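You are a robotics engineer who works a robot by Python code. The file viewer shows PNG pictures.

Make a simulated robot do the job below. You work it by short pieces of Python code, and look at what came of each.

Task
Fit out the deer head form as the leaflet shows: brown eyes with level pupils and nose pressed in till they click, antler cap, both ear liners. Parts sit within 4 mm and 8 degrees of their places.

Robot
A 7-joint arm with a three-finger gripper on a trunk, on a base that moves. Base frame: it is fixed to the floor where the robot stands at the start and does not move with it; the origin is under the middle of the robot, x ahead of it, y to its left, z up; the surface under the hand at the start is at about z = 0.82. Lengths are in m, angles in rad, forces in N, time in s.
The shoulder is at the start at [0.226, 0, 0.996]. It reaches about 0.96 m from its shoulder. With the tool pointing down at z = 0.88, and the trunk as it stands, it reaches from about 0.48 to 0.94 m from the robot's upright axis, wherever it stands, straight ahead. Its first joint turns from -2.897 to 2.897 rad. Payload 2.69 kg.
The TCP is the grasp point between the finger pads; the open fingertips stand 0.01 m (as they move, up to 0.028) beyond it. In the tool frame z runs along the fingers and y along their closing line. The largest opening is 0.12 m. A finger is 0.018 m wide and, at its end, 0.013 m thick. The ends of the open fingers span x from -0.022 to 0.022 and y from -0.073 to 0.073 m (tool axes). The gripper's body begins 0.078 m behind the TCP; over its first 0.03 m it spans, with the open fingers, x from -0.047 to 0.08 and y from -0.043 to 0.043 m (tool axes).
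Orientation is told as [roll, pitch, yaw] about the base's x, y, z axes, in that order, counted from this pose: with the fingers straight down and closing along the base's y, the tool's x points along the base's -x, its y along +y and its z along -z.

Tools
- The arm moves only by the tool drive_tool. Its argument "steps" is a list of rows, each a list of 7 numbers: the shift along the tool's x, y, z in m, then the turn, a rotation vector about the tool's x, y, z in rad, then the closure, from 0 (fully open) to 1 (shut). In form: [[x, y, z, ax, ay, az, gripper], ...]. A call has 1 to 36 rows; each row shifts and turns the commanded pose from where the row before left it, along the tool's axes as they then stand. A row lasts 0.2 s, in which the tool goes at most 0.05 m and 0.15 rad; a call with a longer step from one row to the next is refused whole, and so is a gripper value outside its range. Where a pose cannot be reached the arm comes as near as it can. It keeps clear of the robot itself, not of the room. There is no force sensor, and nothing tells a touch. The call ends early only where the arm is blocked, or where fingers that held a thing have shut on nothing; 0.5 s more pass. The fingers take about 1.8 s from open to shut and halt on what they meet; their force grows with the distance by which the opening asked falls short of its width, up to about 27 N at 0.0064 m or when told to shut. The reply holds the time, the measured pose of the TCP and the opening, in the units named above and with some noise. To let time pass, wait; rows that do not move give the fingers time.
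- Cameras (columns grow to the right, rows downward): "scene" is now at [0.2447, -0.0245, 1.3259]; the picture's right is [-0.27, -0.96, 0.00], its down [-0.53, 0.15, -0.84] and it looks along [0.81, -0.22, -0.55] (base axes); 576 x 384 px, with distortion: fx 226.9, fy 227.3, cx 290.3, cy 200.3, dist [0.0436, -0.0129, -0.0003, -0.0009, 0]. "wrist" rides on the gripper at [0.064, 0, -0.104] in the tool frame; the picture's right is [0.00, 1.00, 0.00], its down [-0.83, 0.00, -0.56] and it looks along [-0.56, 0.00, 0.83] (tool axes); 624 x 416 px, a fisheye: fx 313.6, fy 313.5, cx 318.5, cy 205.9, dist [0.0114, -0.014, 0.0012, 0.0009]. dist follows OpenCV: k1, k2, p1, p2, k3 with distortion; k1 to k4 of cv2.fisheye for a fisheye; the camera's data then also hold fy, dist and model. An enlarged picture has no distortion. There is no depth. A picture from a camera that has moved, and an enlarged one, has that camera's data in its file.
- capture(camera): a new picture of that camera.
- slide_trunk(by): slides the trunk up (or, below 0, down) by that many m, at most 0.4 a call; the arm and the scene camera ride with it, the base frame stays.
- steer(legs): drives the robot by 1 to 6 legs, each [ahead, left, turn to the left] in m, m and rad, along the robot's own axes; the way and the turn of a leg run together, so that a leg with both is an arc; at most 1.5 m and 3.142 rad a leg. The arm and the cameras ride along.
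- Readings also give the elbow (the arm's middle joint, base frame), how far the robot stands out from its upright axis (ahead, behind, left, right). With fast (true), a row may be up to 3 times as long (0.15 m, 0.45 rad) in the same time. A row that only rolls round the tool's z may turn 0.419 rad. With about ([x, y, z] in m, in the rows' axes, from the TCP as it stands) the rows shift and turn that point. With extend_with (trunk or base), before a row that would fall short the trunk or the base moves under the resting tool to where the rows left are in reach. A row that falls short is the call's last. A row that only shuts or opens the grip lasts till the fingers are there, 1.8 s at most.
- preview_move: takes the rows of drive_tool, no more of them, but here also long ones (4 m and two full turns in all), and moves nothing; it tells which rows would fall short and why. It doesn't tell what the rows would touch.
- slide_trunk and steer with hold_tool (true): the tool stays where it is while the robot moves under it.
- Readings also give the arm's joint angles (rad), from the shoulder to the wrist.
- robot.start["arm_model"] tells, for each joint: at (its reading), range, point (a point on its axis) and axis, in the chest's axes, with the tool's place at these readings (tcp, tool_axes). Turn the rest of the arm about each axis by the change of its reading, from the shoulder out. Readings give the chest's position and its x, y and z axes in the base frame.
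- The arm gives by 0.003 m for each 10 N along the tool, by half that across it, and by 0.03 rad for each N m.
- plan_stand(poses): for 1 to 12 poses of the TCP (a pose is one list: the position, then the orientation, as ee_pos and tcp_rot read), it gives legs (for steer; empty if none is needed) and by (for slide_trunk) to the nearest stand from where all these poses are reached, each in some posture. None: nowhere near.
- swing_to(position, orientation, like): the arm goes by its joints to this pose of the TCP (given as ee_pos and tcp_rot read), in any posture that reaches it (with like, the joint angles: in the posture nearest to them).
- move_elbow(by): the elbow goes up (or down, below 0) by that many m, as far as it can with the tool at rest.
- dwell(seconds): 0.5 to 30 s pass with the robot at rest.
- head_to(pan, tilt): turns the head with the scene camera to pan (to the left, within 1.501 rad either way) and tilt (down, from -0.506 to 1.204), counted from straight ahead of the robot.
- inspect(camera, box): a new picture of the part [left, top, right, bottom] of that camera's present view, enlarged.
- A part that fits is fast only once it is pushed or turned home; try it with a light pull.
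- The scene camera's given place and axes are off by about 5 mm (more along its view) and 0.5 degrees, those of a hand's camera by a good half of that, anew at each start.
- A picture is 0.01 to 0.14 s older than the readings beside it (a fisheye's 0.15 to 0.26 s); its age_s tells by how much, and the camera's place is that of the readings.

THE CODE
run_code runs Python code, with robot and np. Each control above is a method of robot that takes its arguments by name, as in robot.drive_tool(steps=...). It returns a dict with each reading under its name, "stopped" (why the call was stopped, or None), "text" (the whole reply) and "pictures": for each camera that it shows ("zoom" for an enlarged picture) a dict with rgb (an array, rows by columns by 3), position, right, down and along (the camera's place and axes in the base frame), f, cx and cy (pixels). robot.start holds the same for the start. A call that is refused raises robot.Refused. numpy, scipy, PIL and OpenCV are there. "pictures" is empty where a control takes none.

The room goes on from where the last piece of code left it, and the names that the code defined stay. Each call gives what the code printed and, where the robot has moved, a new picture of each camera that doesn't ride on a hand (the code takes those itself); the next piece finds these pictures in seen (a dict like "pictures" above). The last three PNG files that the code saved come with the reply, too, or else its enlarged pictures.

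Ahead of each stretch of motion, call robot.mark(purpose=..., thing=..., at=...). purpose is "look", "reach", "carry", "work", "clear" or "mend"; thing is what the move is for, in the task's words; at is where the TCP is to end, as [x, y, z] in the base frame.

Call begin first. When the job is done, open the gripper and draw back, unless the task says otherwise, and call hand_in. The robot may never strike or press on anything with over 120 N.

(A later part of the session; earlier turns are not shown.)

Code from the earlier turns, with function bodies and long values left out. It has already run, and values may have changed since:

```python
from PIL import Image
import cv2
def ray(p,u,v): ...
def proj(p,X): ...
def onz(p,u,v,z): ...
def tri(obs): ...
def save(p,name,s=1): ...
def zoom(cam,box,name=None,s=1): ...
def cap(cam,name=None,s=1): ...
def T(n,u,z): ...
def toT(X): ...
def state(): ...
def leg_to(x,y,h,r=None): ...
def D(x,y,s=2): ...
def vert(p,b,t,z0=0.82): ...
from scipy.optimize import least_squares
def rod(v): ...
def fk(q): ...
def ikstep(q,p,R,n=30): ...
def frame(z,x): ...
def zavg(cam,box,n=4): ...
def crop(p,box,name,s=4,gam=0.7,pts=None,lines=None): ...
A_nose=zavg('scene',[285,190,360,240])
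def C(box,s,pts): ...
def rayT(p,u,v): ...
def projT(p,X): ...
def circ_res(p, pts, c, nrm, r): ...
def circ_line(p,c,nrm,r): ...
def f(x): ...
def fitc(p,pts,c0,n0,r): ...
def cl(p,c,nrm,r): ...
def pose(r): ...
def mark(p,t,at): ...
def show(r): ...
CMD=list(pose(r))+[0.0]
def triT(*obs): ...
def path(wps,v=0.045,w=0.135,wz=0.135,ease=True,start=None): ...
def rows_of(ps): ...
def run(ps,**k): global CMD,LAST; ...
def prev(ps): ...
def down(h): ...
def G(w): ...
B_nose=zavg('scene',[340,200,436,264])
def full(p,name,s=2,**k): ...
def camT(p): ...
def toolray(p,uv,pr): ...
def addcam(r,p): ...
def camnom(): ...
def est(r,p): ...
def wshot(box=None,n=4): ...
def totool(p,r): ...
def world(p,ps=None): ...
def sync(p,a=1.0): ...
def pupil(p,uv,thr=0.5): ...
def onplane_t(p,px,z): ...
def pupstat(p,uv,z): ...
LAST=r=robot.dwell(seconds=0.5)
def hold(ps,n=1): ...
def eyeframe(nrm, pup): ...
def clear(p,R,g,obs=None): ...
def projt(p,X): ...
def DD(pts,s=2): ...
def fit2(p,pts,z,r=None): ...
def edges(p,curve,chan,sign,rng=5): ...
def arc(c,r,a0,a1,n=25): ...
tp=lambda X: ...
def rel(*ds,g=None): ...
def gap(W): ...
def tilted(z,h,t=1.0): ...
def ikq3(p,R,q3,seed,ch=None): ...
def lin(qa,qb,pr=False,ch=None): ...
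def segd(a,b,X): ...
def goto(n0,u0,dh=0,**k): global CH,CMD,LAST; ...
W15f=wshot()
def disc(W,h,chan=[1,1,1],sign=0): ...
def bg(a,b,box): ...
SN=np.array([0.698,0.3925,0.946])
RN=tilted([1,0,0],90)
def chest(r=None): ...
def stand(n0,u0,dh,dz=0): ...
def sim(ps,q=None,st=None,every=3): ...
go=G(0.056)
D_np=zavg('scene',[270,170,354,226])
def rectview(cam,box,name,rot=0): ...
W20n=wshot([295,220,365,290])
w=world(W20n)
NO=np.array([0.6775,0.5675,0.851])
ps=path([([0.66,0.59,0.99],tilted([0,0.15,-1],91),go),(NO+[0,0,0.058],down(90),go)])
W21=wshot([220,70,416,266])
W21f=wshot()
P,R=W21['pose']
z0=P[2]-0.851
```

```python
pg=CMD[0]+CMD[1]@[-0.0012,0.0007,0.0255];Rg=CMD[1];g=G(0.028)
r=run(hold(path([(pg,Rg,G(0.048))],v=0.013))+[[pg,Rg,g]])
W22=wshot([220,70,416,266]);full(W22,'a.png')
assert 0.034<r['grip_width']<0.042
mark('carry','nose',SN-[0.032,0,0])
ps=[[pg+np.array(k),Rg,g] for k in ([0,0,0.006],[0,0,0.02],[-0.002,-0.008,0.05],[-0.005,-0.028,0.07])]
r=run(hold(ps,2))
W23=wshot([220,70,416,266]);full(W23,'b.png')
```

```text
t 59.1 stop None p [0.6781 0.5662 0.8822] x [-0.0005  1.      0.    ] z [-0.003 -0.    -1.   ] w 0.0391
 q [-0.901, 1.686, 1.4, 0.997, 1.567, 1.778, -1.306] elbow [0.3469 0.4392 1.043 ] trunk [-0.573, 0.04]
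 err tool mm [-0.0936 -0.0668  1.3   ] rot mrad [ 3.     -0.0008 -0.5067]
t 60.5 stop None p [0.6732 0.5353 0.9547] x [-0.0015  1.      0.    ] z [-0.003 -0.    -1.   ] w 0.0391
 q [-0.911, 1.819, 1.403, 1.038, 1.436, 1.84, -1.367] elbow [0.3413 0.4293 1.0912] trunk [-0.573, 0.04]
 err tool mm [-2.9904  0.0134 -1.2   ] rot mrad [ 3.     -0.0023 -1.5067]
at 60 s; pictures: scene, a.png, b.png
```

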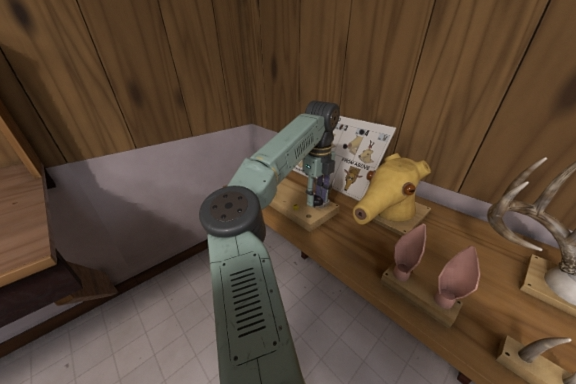

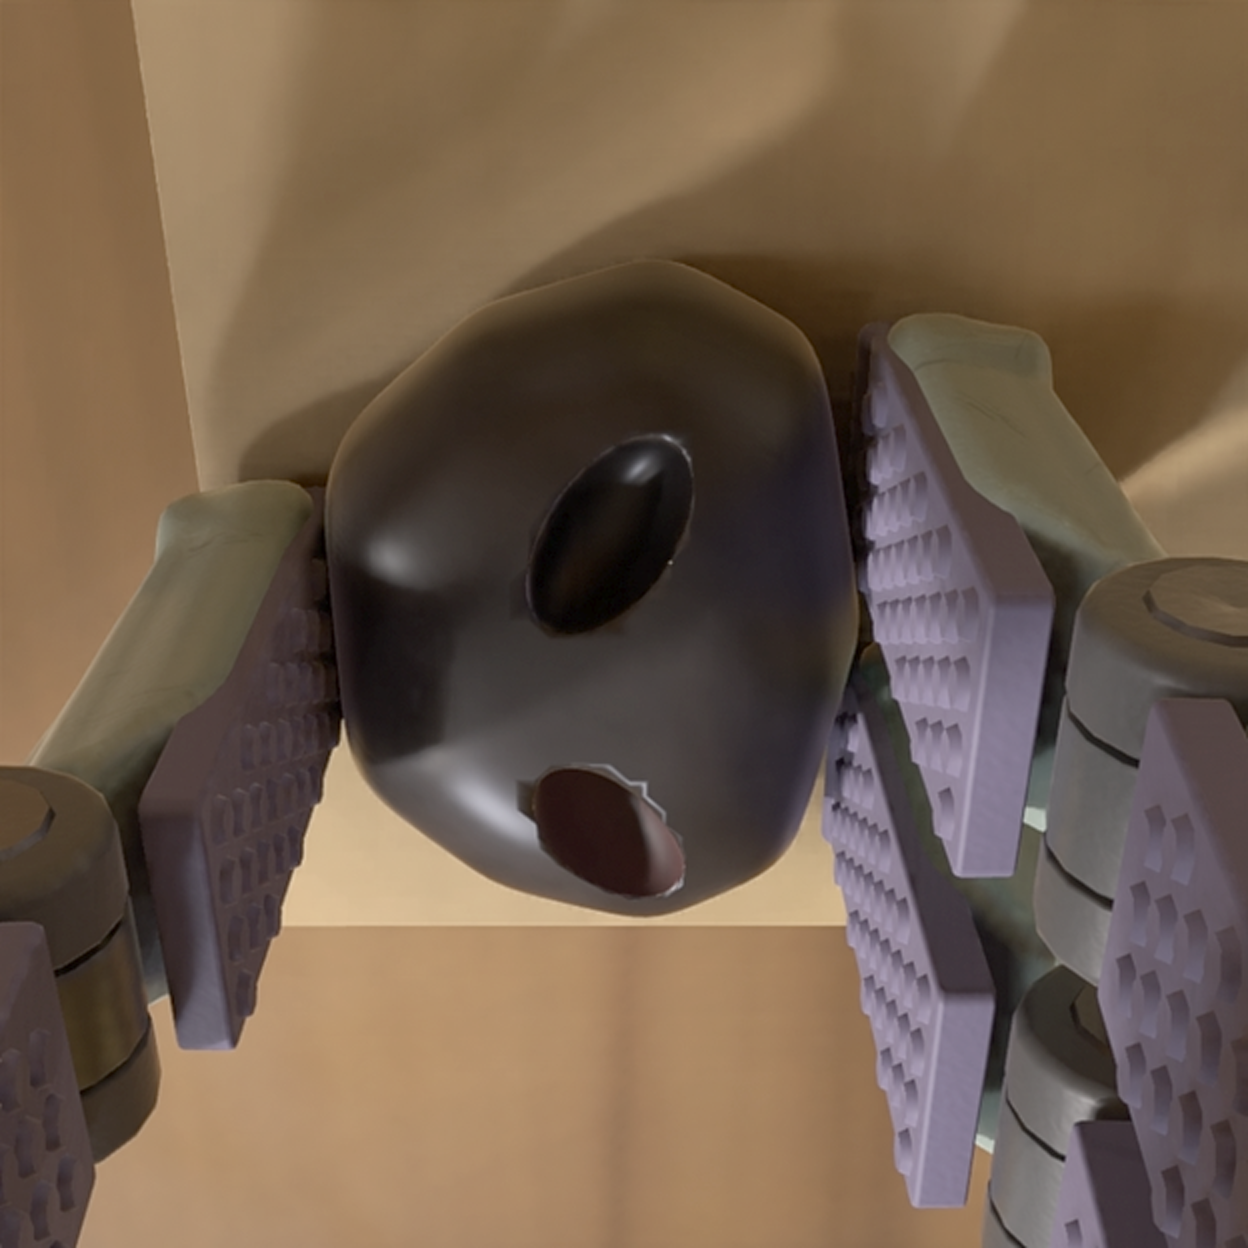

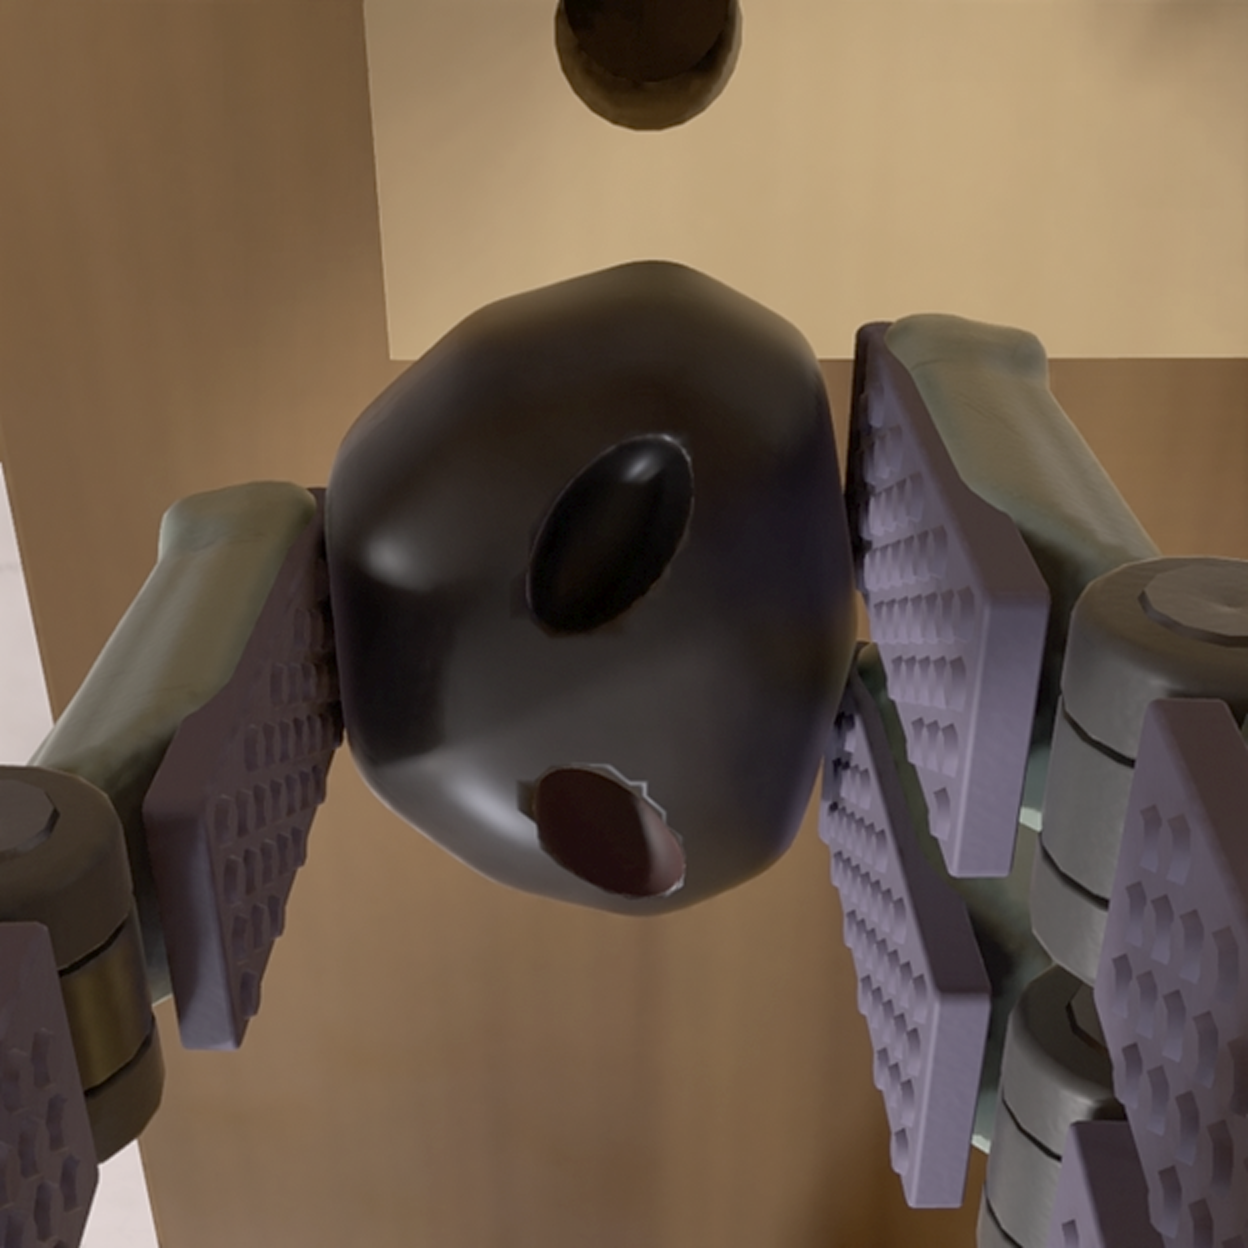

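```python
z3=W23['pose'][0][2]-0.851
print(fit2(W23,DD([(555,35),(742,30),(650,131),(580,100),(718,100),(612,123),(686,123)]),z3))
print(onplane_t(W23,DD([(389,359),(1240,357),(363,0)]),z3)*1000)
z2_=W22['pose'][0][2]-0.851;print(z2_)
print(onplane_t(W22,DD([(132,0),(199,480),(290,926),(835,926)]),z2_)*1000)
for dz in (-0.001,0,0.001):
    print(dz,onplane_t(W23,DD([(611,534),(609.5,831)]),z2_+dz-0.0215).ravel()*1000)
print(onplane_t(W23,DD([(858,620),(327,520),(342,730),(645,915)]),z2_-0.012)*1000,onplane_t(W23,DD([(660,260)]),z2_)*1000)
# socket key relative to its disc
dB=DD([(460,490),(480,448),(540,428),(600,440),(640,473),(653,512),(632,553),(570,572),(505,555),(470,522)])
c,nn,sd=fitc(B_nose,dB,[0.701,0.391,0.944],[-1,0,0],0.018);print(c,nn,sd)
def onn(p,uv,n):
    o,d=rayT(p,*D(*uv));return o+d*(n-o[0])/d[0]
print(np.array([onn(B_nose,uv,c[0])-c for uv in [(513,514),(583,536),(579,483),(545,473)]])*1000)
pre=SN+RN@[-0.022,0,-0.085]
ps=path([([0.635,0.48,0.985],tilted([1,0,0],90,0.35),g),([0.61,0.41,0.965],tilted([1,0,0],90,0.8),g),(pre,RN,g)])
prev(ps+[[SN-[0.03,0,0],RN,g]]);sim(ps)
```

```text
(array([-211207.0132,    3853.1805,  211265.7078]), np.float64(3.851877499162822))
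[[ -5.258  -24.7988 103.6208]
 [ -4.5248  73.4906 103.6208]
 [ 32.415  -24.946  103.6208]]
0.031325633844829115
[[ 42.4283 -31.0998  31.3256]
 [  8.3928 -30.8677  31.3256]
 [-34.2509 -27.9574  31.3256]
 [-34.0262  21.7321  31.3256]]
-0.001 [13.6263  1.4227  8.8256 -9.6248  1.3226  8.8256]
0 [ 13.2008   1.4167   9.8256 -10.2579   1.3156   9.8256]
0.001 [ 12.7752   1.4107  10.8256 -10.891    1.3087  10.8256]
[[  2.4085  19.7591  19.3256]
 [ 10.1336 -19.0935  19.3256]
 [ -7.1281 -19.4329  19.3256]
 [-24.4793   4.1855  19.3256]] [[25.3989  4.8498 31.3256]]
[0.7053 0.3908 0.9403] [-0.999  -0.0323  0.0307] 0.12604141042843844
[[ 0.      6.7748 -6.4472]
 [ 0.     -6.8119 -6.8282]
 [ 0.     -3.188   6.1183]
 [ 0.      3.292   6.1838]]
14 every row is in reach
0 [0.668 0.531 0.96 ] [-0.98  1.8   1.34  1.15  1.44  1.8  -1.41] 0.0 elb [0.32  0.442 1.085]
3 [0.64  0.489 0.984] [-1.29  1.66  1.13  1.65  1.45  1.54 -1.61] 0.0 elb [0.209 0.467 1.041]
6 [0.621 0.451 0.98 ] [-1.51  1.41  1.07  2.04  1.6   1.24 -1.7 ] 0.0 elb [0.13  0.459 0.955]
9 [0.61  0.411 0.966] [-1.68  1.07  1.16  2.32  1.84  0.96 -1.68] 0.0 elb [0.09  0.41  0.835]
12 [0.613 0.37  0.946] [-1.85  0.72  1.4   2.44  2.03  0.7  -1.5 ] 0.0 elb [0.093 0.323 0.728]
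at 60 s; pictures: scene
```

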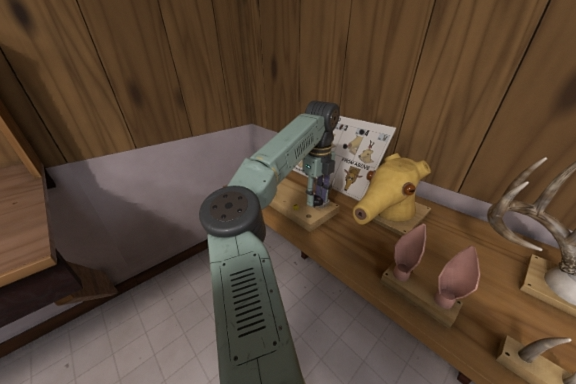

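```python
def fit2(p,pts,z,r=None):
    X=onplane_t(p,pts,z)[:,:2];a=np.linalg.lstsq(np.c_[2*X,np.ones(len(X))],(X**2).sum(1),rcond=None)[0]
    f=lambda x:np.linalg.norm(X-x[:2],axis=1)-(r or x[2])
    s=least_squares(lambda x:1000*f(x),np.r_[a[:2],np.sqrt(a[2]+a[:2]@a[:2])]);return s.x*1000,np.std(s.fun)
print(fit2(W23,DD([(555,35),(742,30),(650,131),(580,100),(718,100),(612,123),(686,123)]),z3))
r=run(hold(ps,2))
W24=wshot([220,50,416,246]);full(W24,'a.png')
G24=zavg('scene',[300,185,390,245]);full(G24,'b.png')
```

```text
(array([29.5019,  4.7973,  9.8357]), np.float64(0.07043852145303071))
t 63.7 stop None p [0.615  0.3708 0.946 ] x [-0.0035  1.      0.002 ] z [1.     0.0035 0.0022] w 0.0391
 q [-1.852, 0.773, 1.433, 2.433, 2.047, 0.651, -1.538] elbow [0.0832 0.3349 0.7415] trunk [-0.573, 0.04]
 err tool mm [0.2579 0.     1.9543] rot mrad [-2.2002  3.5045  2.0039]
at 64 s; pictures: scene, a.png, b.png
```

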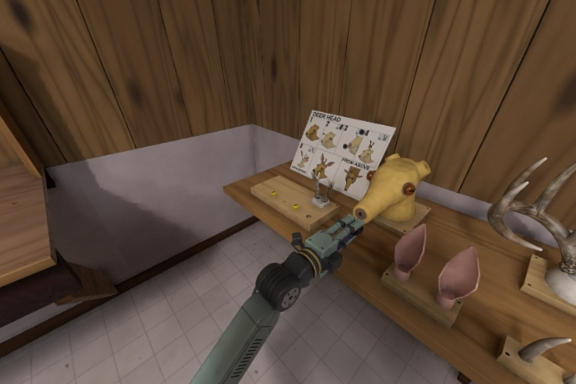

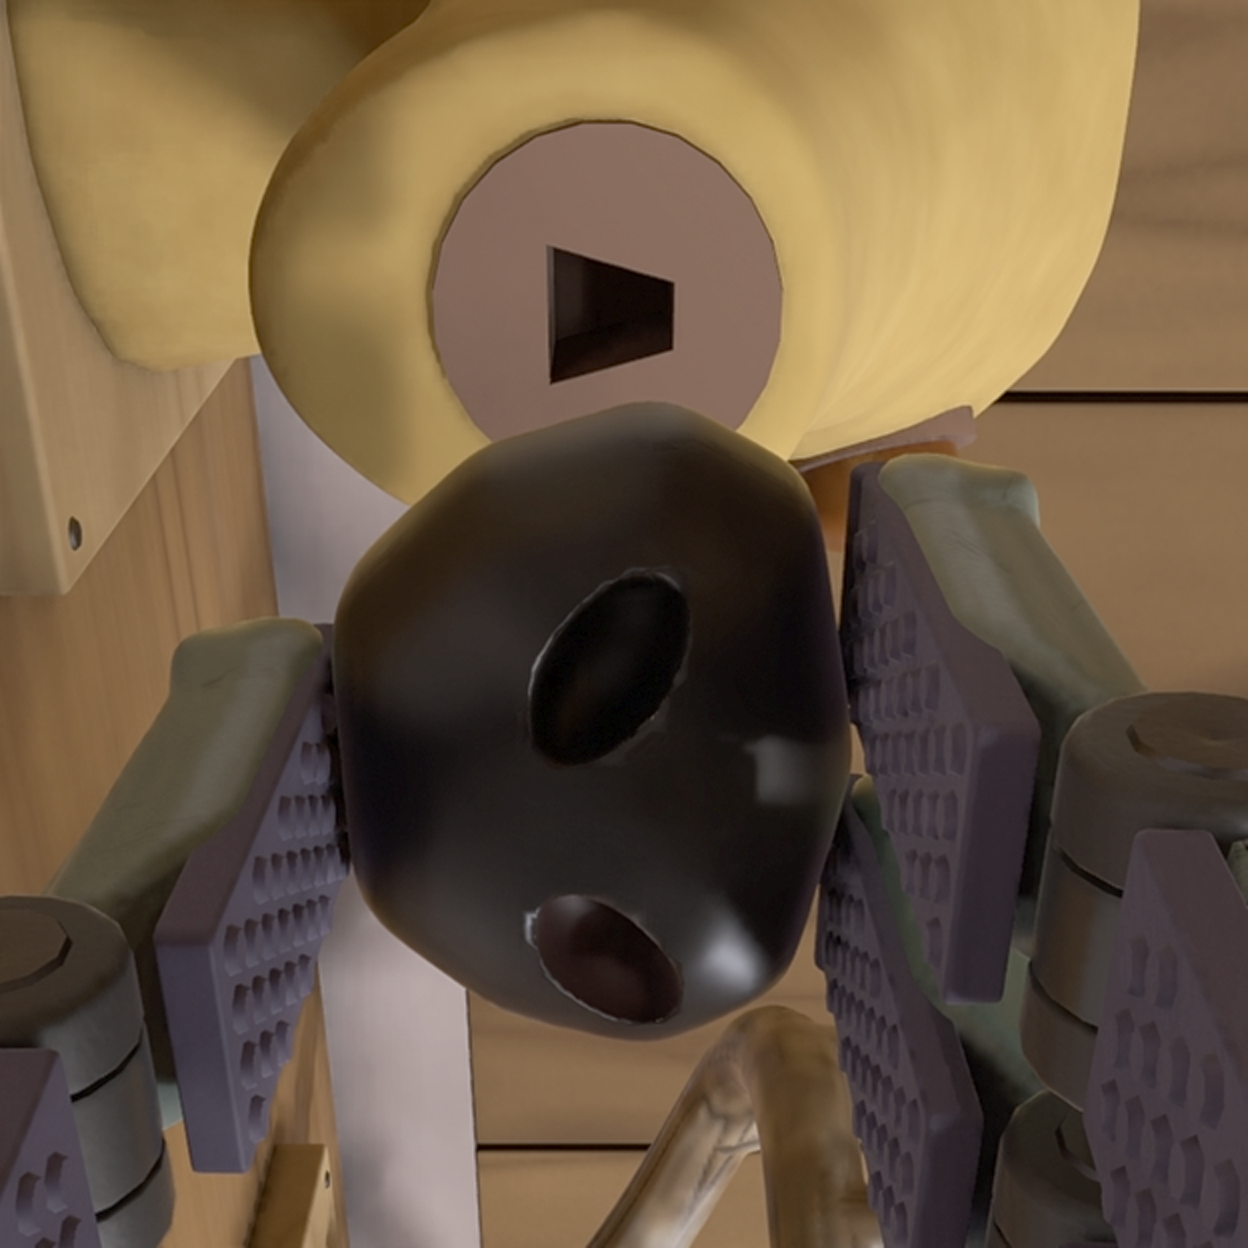

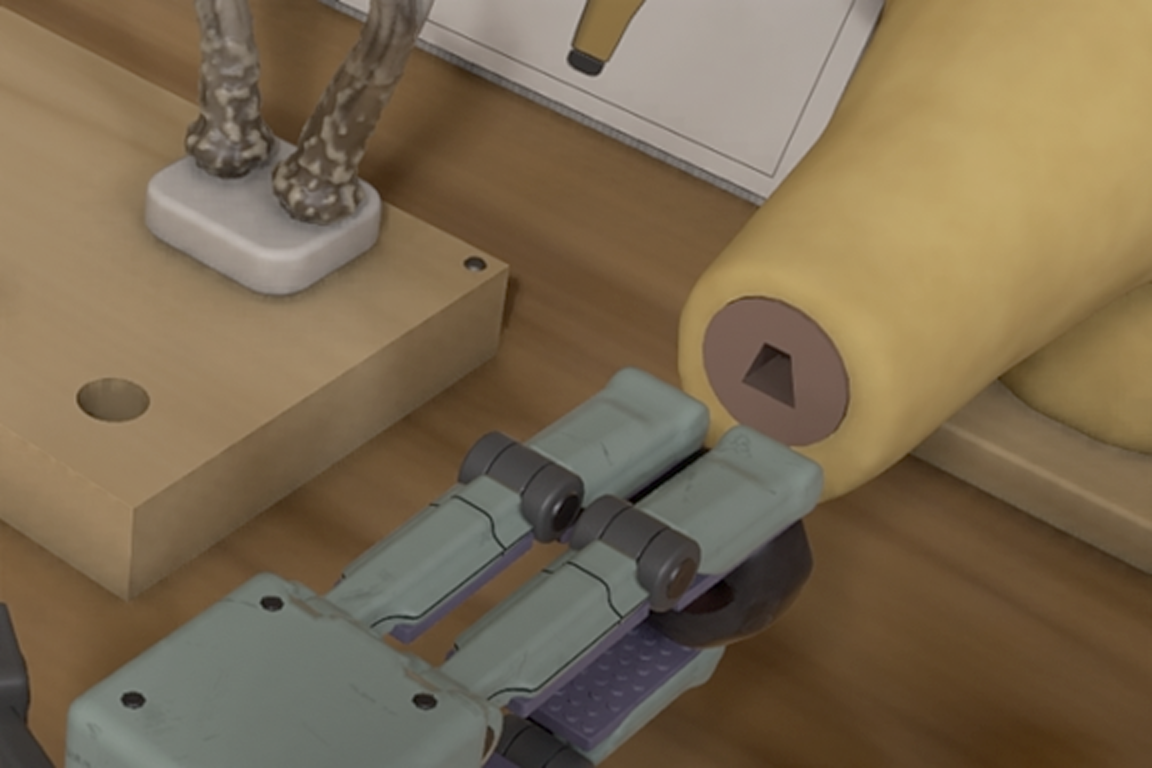

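```python
P,R=W24['pose'];print(P,R)
k24=DD([(547,245),(550,384),(674,349),(675,282)])
d24=DD([(432,305),(441,251),(466,200),(502,158),(553,130),(610,122),(664,131),(714,158),(752,200),(776,253),(783,305),(778,365),(754,420),(440,365),(462,413)])
for z in (0.081,0.083,0.085):
    X=onplane_t(W24,k24,z);print(z,fit2(W24,d24,z),X.mean(0)*1000,(X-X.mean(0))[:,:2].ravel()*1000)
print(triT((world(W24),(611.5,315)),(G24,(773,371))))
X=triT((world(W24),(611.5,315)),(G24,(773,371)))[0];print(1000*R.T@(X-P))
print('screw',triT((world(W24),(75,533)),(world(W15f),(570,546))),triT((A_nose,(881,510)),(B_nose,(861,503))))
tp=lambda X:P+np.array(X)@R.T
print(projT(G24,tp([[-0.0105,0.0013,0.010],[-0.009,-0.0195,-0.015],[0.009,-0.0195,-0.015]]))*2+0.5)
crop(G24,(240,170,440,384),'a.png',5,pts=projT(G24,tp([[-0.0105,0.0013,0.010],[-0.009,-0.0195,0.0275],[-0.022,0.0195,0.0275]])))
```

```text
[0.6142 0.3713 0.946 ] [[-0.0023 -0.0009  1.    ]
 [ 1.     -0.0018  0.0023]
 [ 0.0017  1.      0.0009]]
0.081 (array([20.2077,  0.7101, 17.6316]), np.float64(0.13087170337028917)) [20.4766  0.984  81.    ] [ 6.5605 -6.2889 -6.6368 -6.2458 -3.1436  6.2821  3.2199  6.2526]
0.083 (array([19.7616,  0.695 , 17.823 ]), np.float64(0.13229267734825162)) [20.0334  0.9719 83.    ] [ 6.6317 -6.3572 -6.7088 -6.3136 -3.1778  6.3503  3.2549  6.3205]
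0.085 (array([19.3154,  0.6799, 18.0145]), np.float64(0.13371365132621416)) [19.5901  0.9598 85.    ] [ 6.7029 -6.4255 -6.7809 -6.3815 -3.2119  6.4185  3.2898  6.3884]
(array([0.698 , 0.3913, 0.9471]), array([0.0001, 0.0001]))
[19.89    0.9276 83.8429]
screw (array([0.8628, 0.3136, 0.8379]), array([0.001, 0.001])) (array([0.8681, 0.3119, 0.8341]), array([0.0002, 0.0002]))
[[700.0292 589.4707]
 [604.7642 723.9706]
 [529.6164 678.0809]]
at 64 s; pictures: a.png
```

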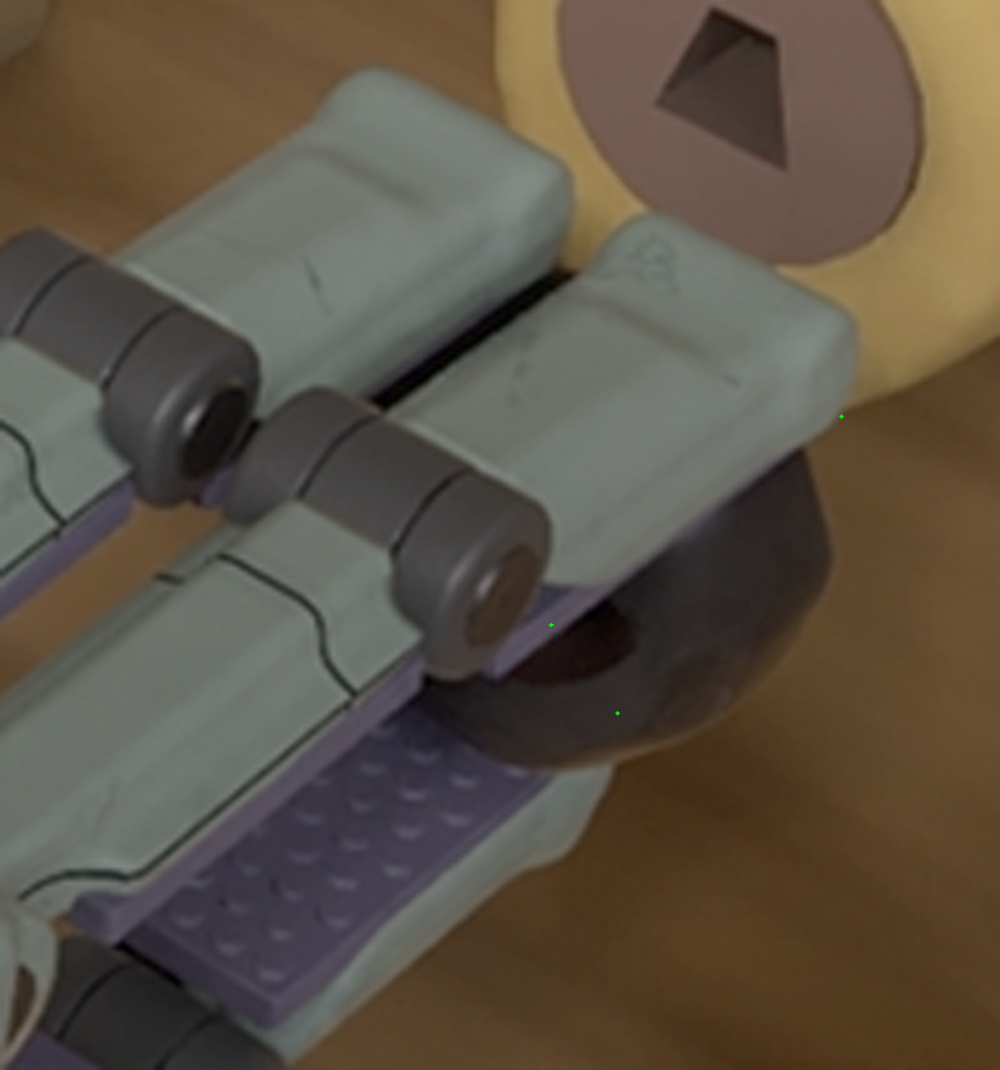

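```python
SN=P+R@[0.0198,0.0008,0.0833];print(SN)
sil=DD([(250,280),(262,200),(300,125),(355,70),(262,350),(300,415),(360,468),(405,500)])
SIL=P+onplane_t(W24,sil,0.0833+0.009)@R.T
r=run(rel((9,0.7,6),(18,1.4,14),(18.8,1.5,22),(18.8,1.5,28),(18.8,1.5,32),(18.8,1.5,32),(18.8,1.5,32)))
W25=wshot([220,50,416,246]);P,R=W25['pose'];h=R.T@(SN-P);print(1000*h)
sh=np.array([0.001,-0.0007,h[2]])-h
full(W25,'a.png',lines=[projt(W25,arc(h+sh,0.0178,0,360,90))],pts=projt(W25,(SIL-P)@R+sh))
G25=zavg('scene',[300,185,390,245]);full(G25,'b.png')
```

```text
[0.6974 0.3913 0.947 ]
t 65.2 stop None p [0.6462 0.3904 0.9489] x [-0.0035  1.      0.002 ] z [1.     0.0035 0.0022] w 0.0391
 q [-1.712, 0.792, 1.356, 2.334, 2.077, 0.637, -1.555] elbow [0.1089 0.3573 0.7487] trunk [-0.573, 0.04]
 err tool mm [1.1192 1.4    1.2134] rot mrad [-2.2002  3.5045  2.0039]
[ 1.281  -1.9244 51.4413]
at 65 s; pictures: scene, a.png, b.png
```

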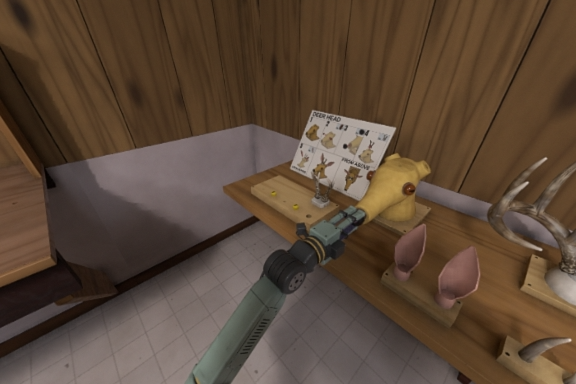

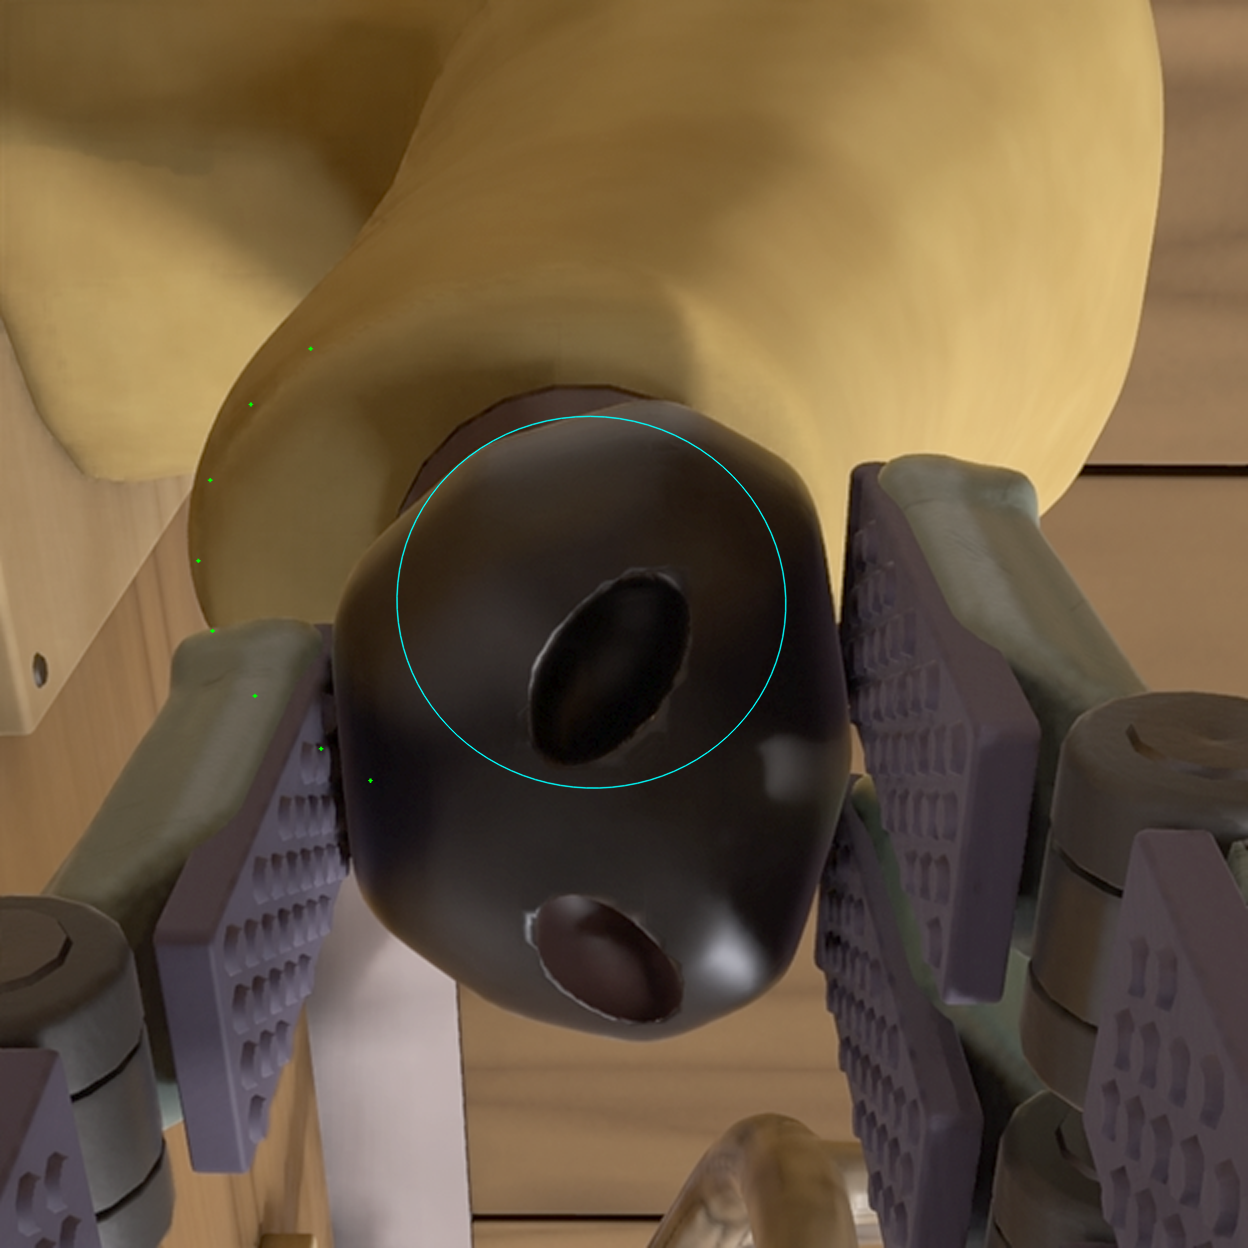

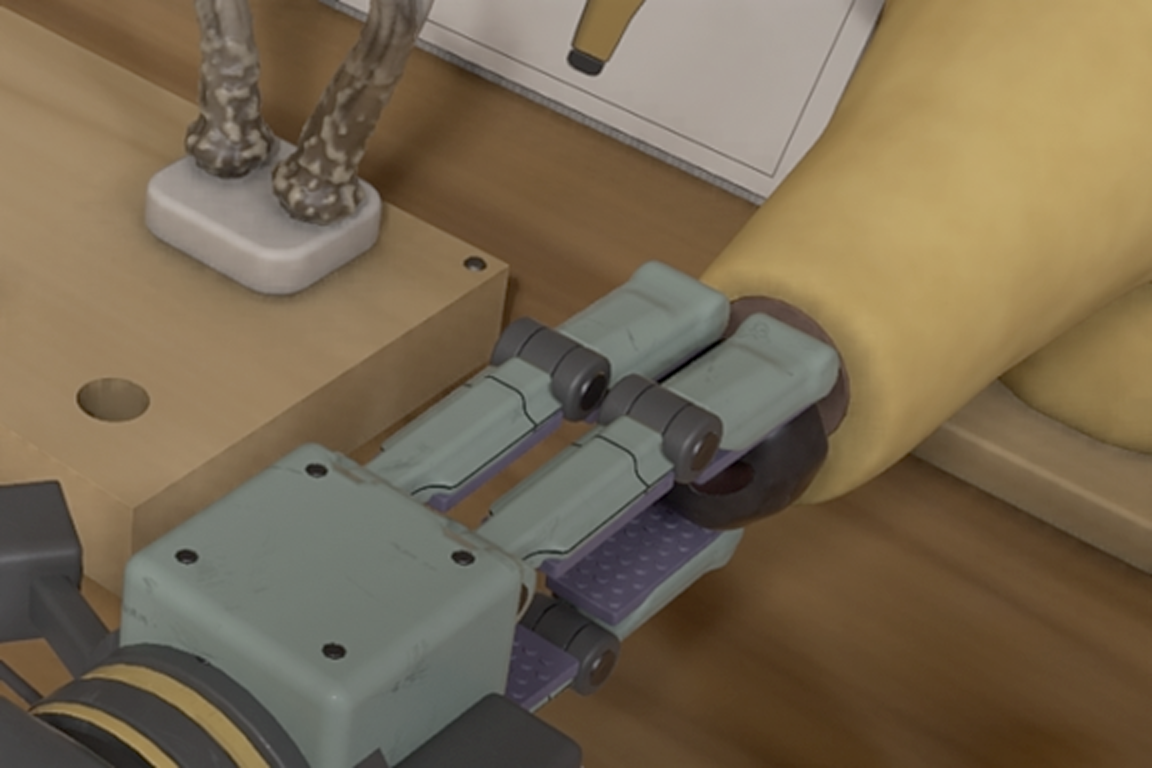

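```python
print(fit2(W25,DD([(402,508),(422,468),(457,429),(500,402),(553,387),(612,387),(660,398)]),0.0514,0.0178))
P4,R4=W24['pose']
for uva,uvb,yy in [((682,577),(705,452),0.027),((272,603),(316,470),0.043),((424,701),(463,558),0.043),((133,700),(186,556),0.043)]:
    o,d=toolray(G24,uva,(P4,R4));X=o+d*(yy-o[1])/d[1]
    o,d=toolray(G25,uvb,(P,R));X2=o+d*(yy-o[1])/d[1];X3=o+d*(X[2]-o[2])/d[2]
    print(1000*X,1000*(X2-X),1000*(X3-X))
o,d=rayT(world(W24),*D(75,533));X=o+d*(0.864-o[0])/d[0];print(X,projT(world(W25),X)*2+0.5)
print(W24['pose'],W25['pose'],W24['ee'][0],W25['ee'][0],W24['raw'],W25['raw'],camT(G24),camT(G25))
```

```text
(array([ 3.6714, -1.079 , 17.7694]), np.float64(0.04830759838591199))
[-20.3831  27.     -17.7652] [-1.9421  0.     -0.2943] [-1.7924 -0.244   0.    ]
[ 15.546  43.    -93.535] [-1.8417  0.     -0.4687] [-1.5022 -0.4521  0.    ]
[-17.939   43.     -93.8748] [-2.0513  0.     -0.4989] [-1.7381 -0.4817  0.    ]
[  15.5022   43.     -129.2543] [-1.6909  0.     -0.3439] [-1.4131 -0.3697  0.    ]
[0.864  0.3124 0.8368] [[ 35.1705 681.7808]]
(array([0.6142, 0.3713, 0.946 ]), array([[-0.0023, -0.0009,  1.    ],
       [ 1.    , -0.0018,  0.0023],
       [ 0.0017,  1.    ,  0.0009]])) (array([0.646 , 0.3898, 0.9489]), array([[-0.0039, -0.    ,  1.    ],
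       [ 1.    , -0.0009,  0.0039],
       [ 0.0009,  1.    ,  0.    ]])) [0.615  0.3708 0.946 ] [0.6462 0.3904 0.9489] (array([0.5099, 0.4362, 0.9461]), array([[-0.0004, -0.5548,  0.8321],
       [ 0.0031, -0.8321, -0.5548],
       [ 1.    ,  0.0023,  0.0022]])) (array([0.5422, 0.4533, 0.9489]), array([[ 0.0009, -0.5527,  0.8333],
       [ 0.0044, -0.8333, -0.5527],
       [ 1.    ,  0.0042,  0.0017]])) (array([0.2065, 0.1505, 1.3258]), array([[ 0.7313, -0.3725,  0.5713],
       [-0.682 , -0.3994,  0.6127],
       [ 0.    , -0.8377, -0.5461]])) (array([0.2065, 0.1505, 1.3258]), array([[ 0.7314, -0.3725,  0.5713],
       [-0.682 , -0.3994,  0.6127],
       [ 0.    , -0.8377, -0.5461]]))
at 65 s; pictures: none, as the robot has not moved
```

```python
r=run(rel((2.5,-0.4,4),(2.5,-0.4,4),(2.5,-0.4,4)))
W26=wshot([220,50,416,246]);P,R=W26['pose'];h=R.T@(SN-P);print(1000*h)
crop(W26,(80,120,380,340),'a.png',4,lines=[projt(W26,arc([0.001,-0.0007,0.0474],0.0178,0,360,90))],pts=projt(W26,(SIL-P)@R+np.array([0.001,-0.0007,0.0474])-h))
G26=zavg('scene',[300,185,390,245])
def track(a,b,uv,hw=22,rng=60):
    x,y=[int(round(v)) for v in D(*uv)];f=lambda p:cv2.resize(p['rgb'],None,fx=4,fy=4,interpolation=cv2.INTER_CUBIC)
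    A,B=f(a),f(b);t=A[4*(y-hw):4*(y+hw),4*(x-hw):4*(x+hw)];m=cv2.matchTemplate(B,t,cv2.TM_CCOEFF_NORMED);_,v,_,l=cv2.minMaxLoc(m)
    return np.array(uv)+2*(np.array(l)/4-[x-hw,y-hw]),v
def moved(Ga,Gb,uv,pr,yy,dz):
    uvb,v=track(Ga,Gb,uv);o,d=toolray(Ga,uv,pr);X=o+d*(yy-o[1])/d[1];o,d=toolray(Gb,uvb,pr);return 1000*(o+d*(X[2]+dz-o[2])/d[2]-X),v
print(moved(G25,G26,(705,452),W25['pose'],0.027,0.004))
```

```text
t 65.9 stop None p [0.6492 0.3911 0.947 ] x [-0.0035  1.      0.002 ] z [1.     0.0035 0.0022] w 0.0391
 q [-1.7, 0.796, 1.353, 2.32, 2.077, 0.632, -1.552] elbow [0.1103 0.3547 0.7508] trunk [-0.573, 0.04]
 err tool mm [-0.6528 -0.1     0.2134] rot mrad [-2.2002  3.5045  2.0039]
[-0.0719 -0.2558 48.4413]
(array([ 2.8312, -1.3806,  4.    ]), 0.995926558971405)
at 66 s; pictures: scene, a.png
```

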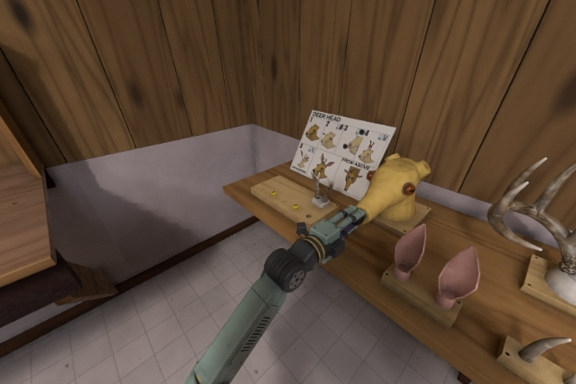

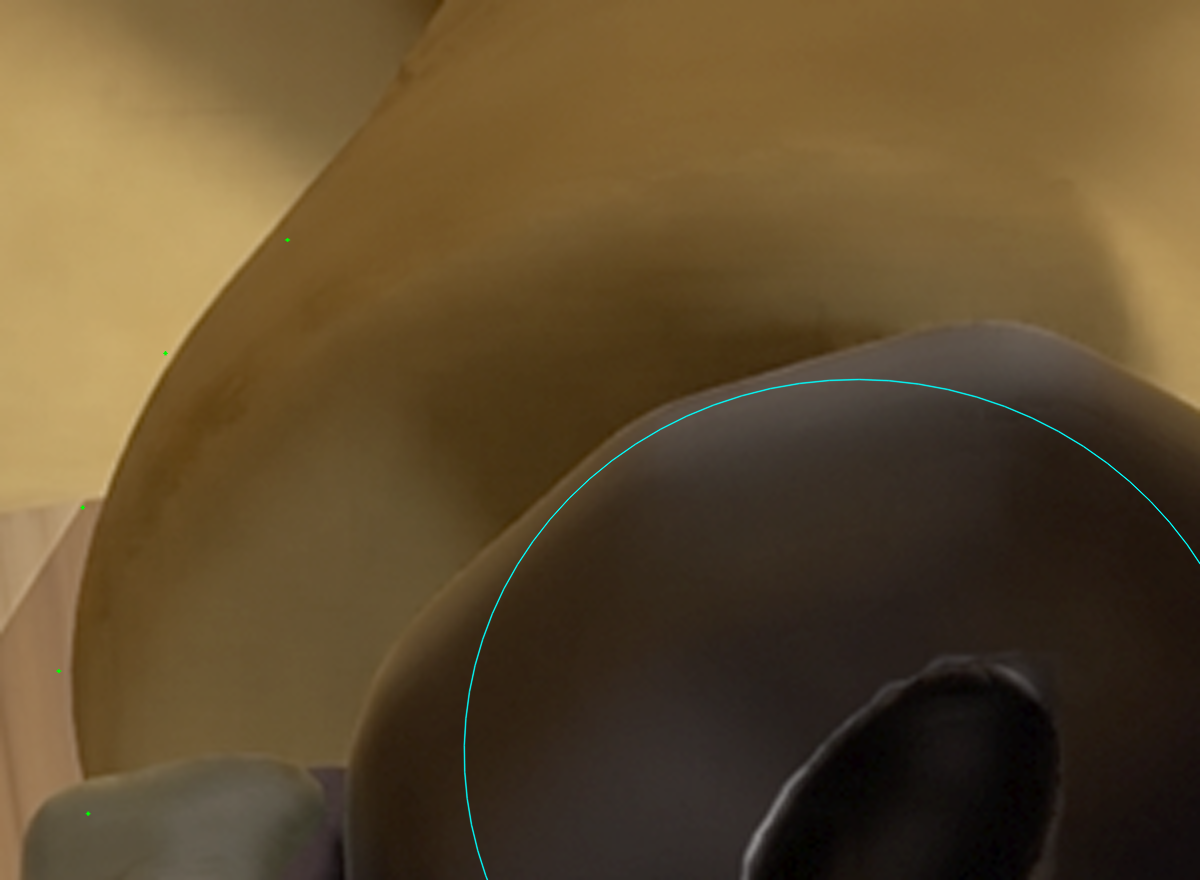

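```python
mark('work','nose',SN-[0.0313,0,0])
pfree=pose(LAST)[0];c0=CMD[0].copy()
r=run(rel((0,0.5,3),(0,0.5,7),(0,0.5,11),(0,0.5,15),(0,0.5,19)))
adv=(pose(r)[0]-pfree)@CMD[1][:,2];print('adv',adv)
G27=zavg('scene',[300,185,390,245]);print(bg(G26,G27,(40,0,280,160)))
if adv>0.0135:
    r=run(rel((0,0,3.5),(0,0,7),(0,0,7)))
    adv=(pose(r)[0]-pfree)@CMD[1][:,2];print('adv',adv)
    Gp=zavg('scene',[300,185,390,245]);print(bg(G26,Gp,(40,0,280,160)))
    W27=wshot([220,50,416,246])
    back=adv*1000-26-2.3
    r=run(rel((0,0,back/2),(0,0,back),(0,0,back),(0,0,back)))
    print('adv',(pose(r)[0]-pfree)@CMD[1][:,2])
Gq=zavg('scene',[300,185,390,245]);print(bg(G26,Gq,(40,0,280,160)));full(Gq,'b.png')
W28=wshot([220,50,416,246]);full(W28,'a.png')
```

```text
t 67.3 stop None p [0.6667 0.3904 0.9471] x [-0.0035  1.      0.    ] z [ 1.      0.0035 -0.0048] w 0.0391
 q [-1.632, 0.805, 1.33, 2.288, 2.128, 0.628, -1.592] elbow [0.1273 0.3636 0.7521] trunk [-0.573, 0.04]
 err tool mm [-1.4224 -0.5    -1.2966] rot mrad [ 4.7963  3.5066 -0.0084]
adv 0.01748993476697103
[ 0.06 -0.4 ]
t 68.0 stop None p [0.6668 0.3904 0.9472] x [-0.0015  1.      0.    ] z [ 0.9999  0.0015 -0.0108] w 0.0391
 q [-1.627, 0.805, 1.326, 2.288, 2.129, 0.637, -1.597] elbow [0.1316 0.3645 0.7523] trunk [-0.573, 0.04]
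 err tool mm [-1.3601 -0.4    -8.2184] rot mrad [10.7963  1.5066 -0.0081]
adv 0.017568148338203086
[1.7 0.2]
t 69.1 stop None p [0.6668 0.3904 0.9471] x [-0.0015  1.      0.    ] z [ 1.      0.0015 -0.0088] w 0.0391
 q [-1.632, 0.803, 1.326, 2.29, 2.124, 0.635, -1.592] elbow [0.1299 0.3616 0.7506] trunk [-0.573, 0.04]
 err tool mm [-1.3601 -0.5     2.5134] rot mrad [ 8.7963  1.5066 -0.0066]
adv 0.017568148338203086
[-0.91 -0.2 ]
at 69 s; pictures: scene, b.png, a.png
```

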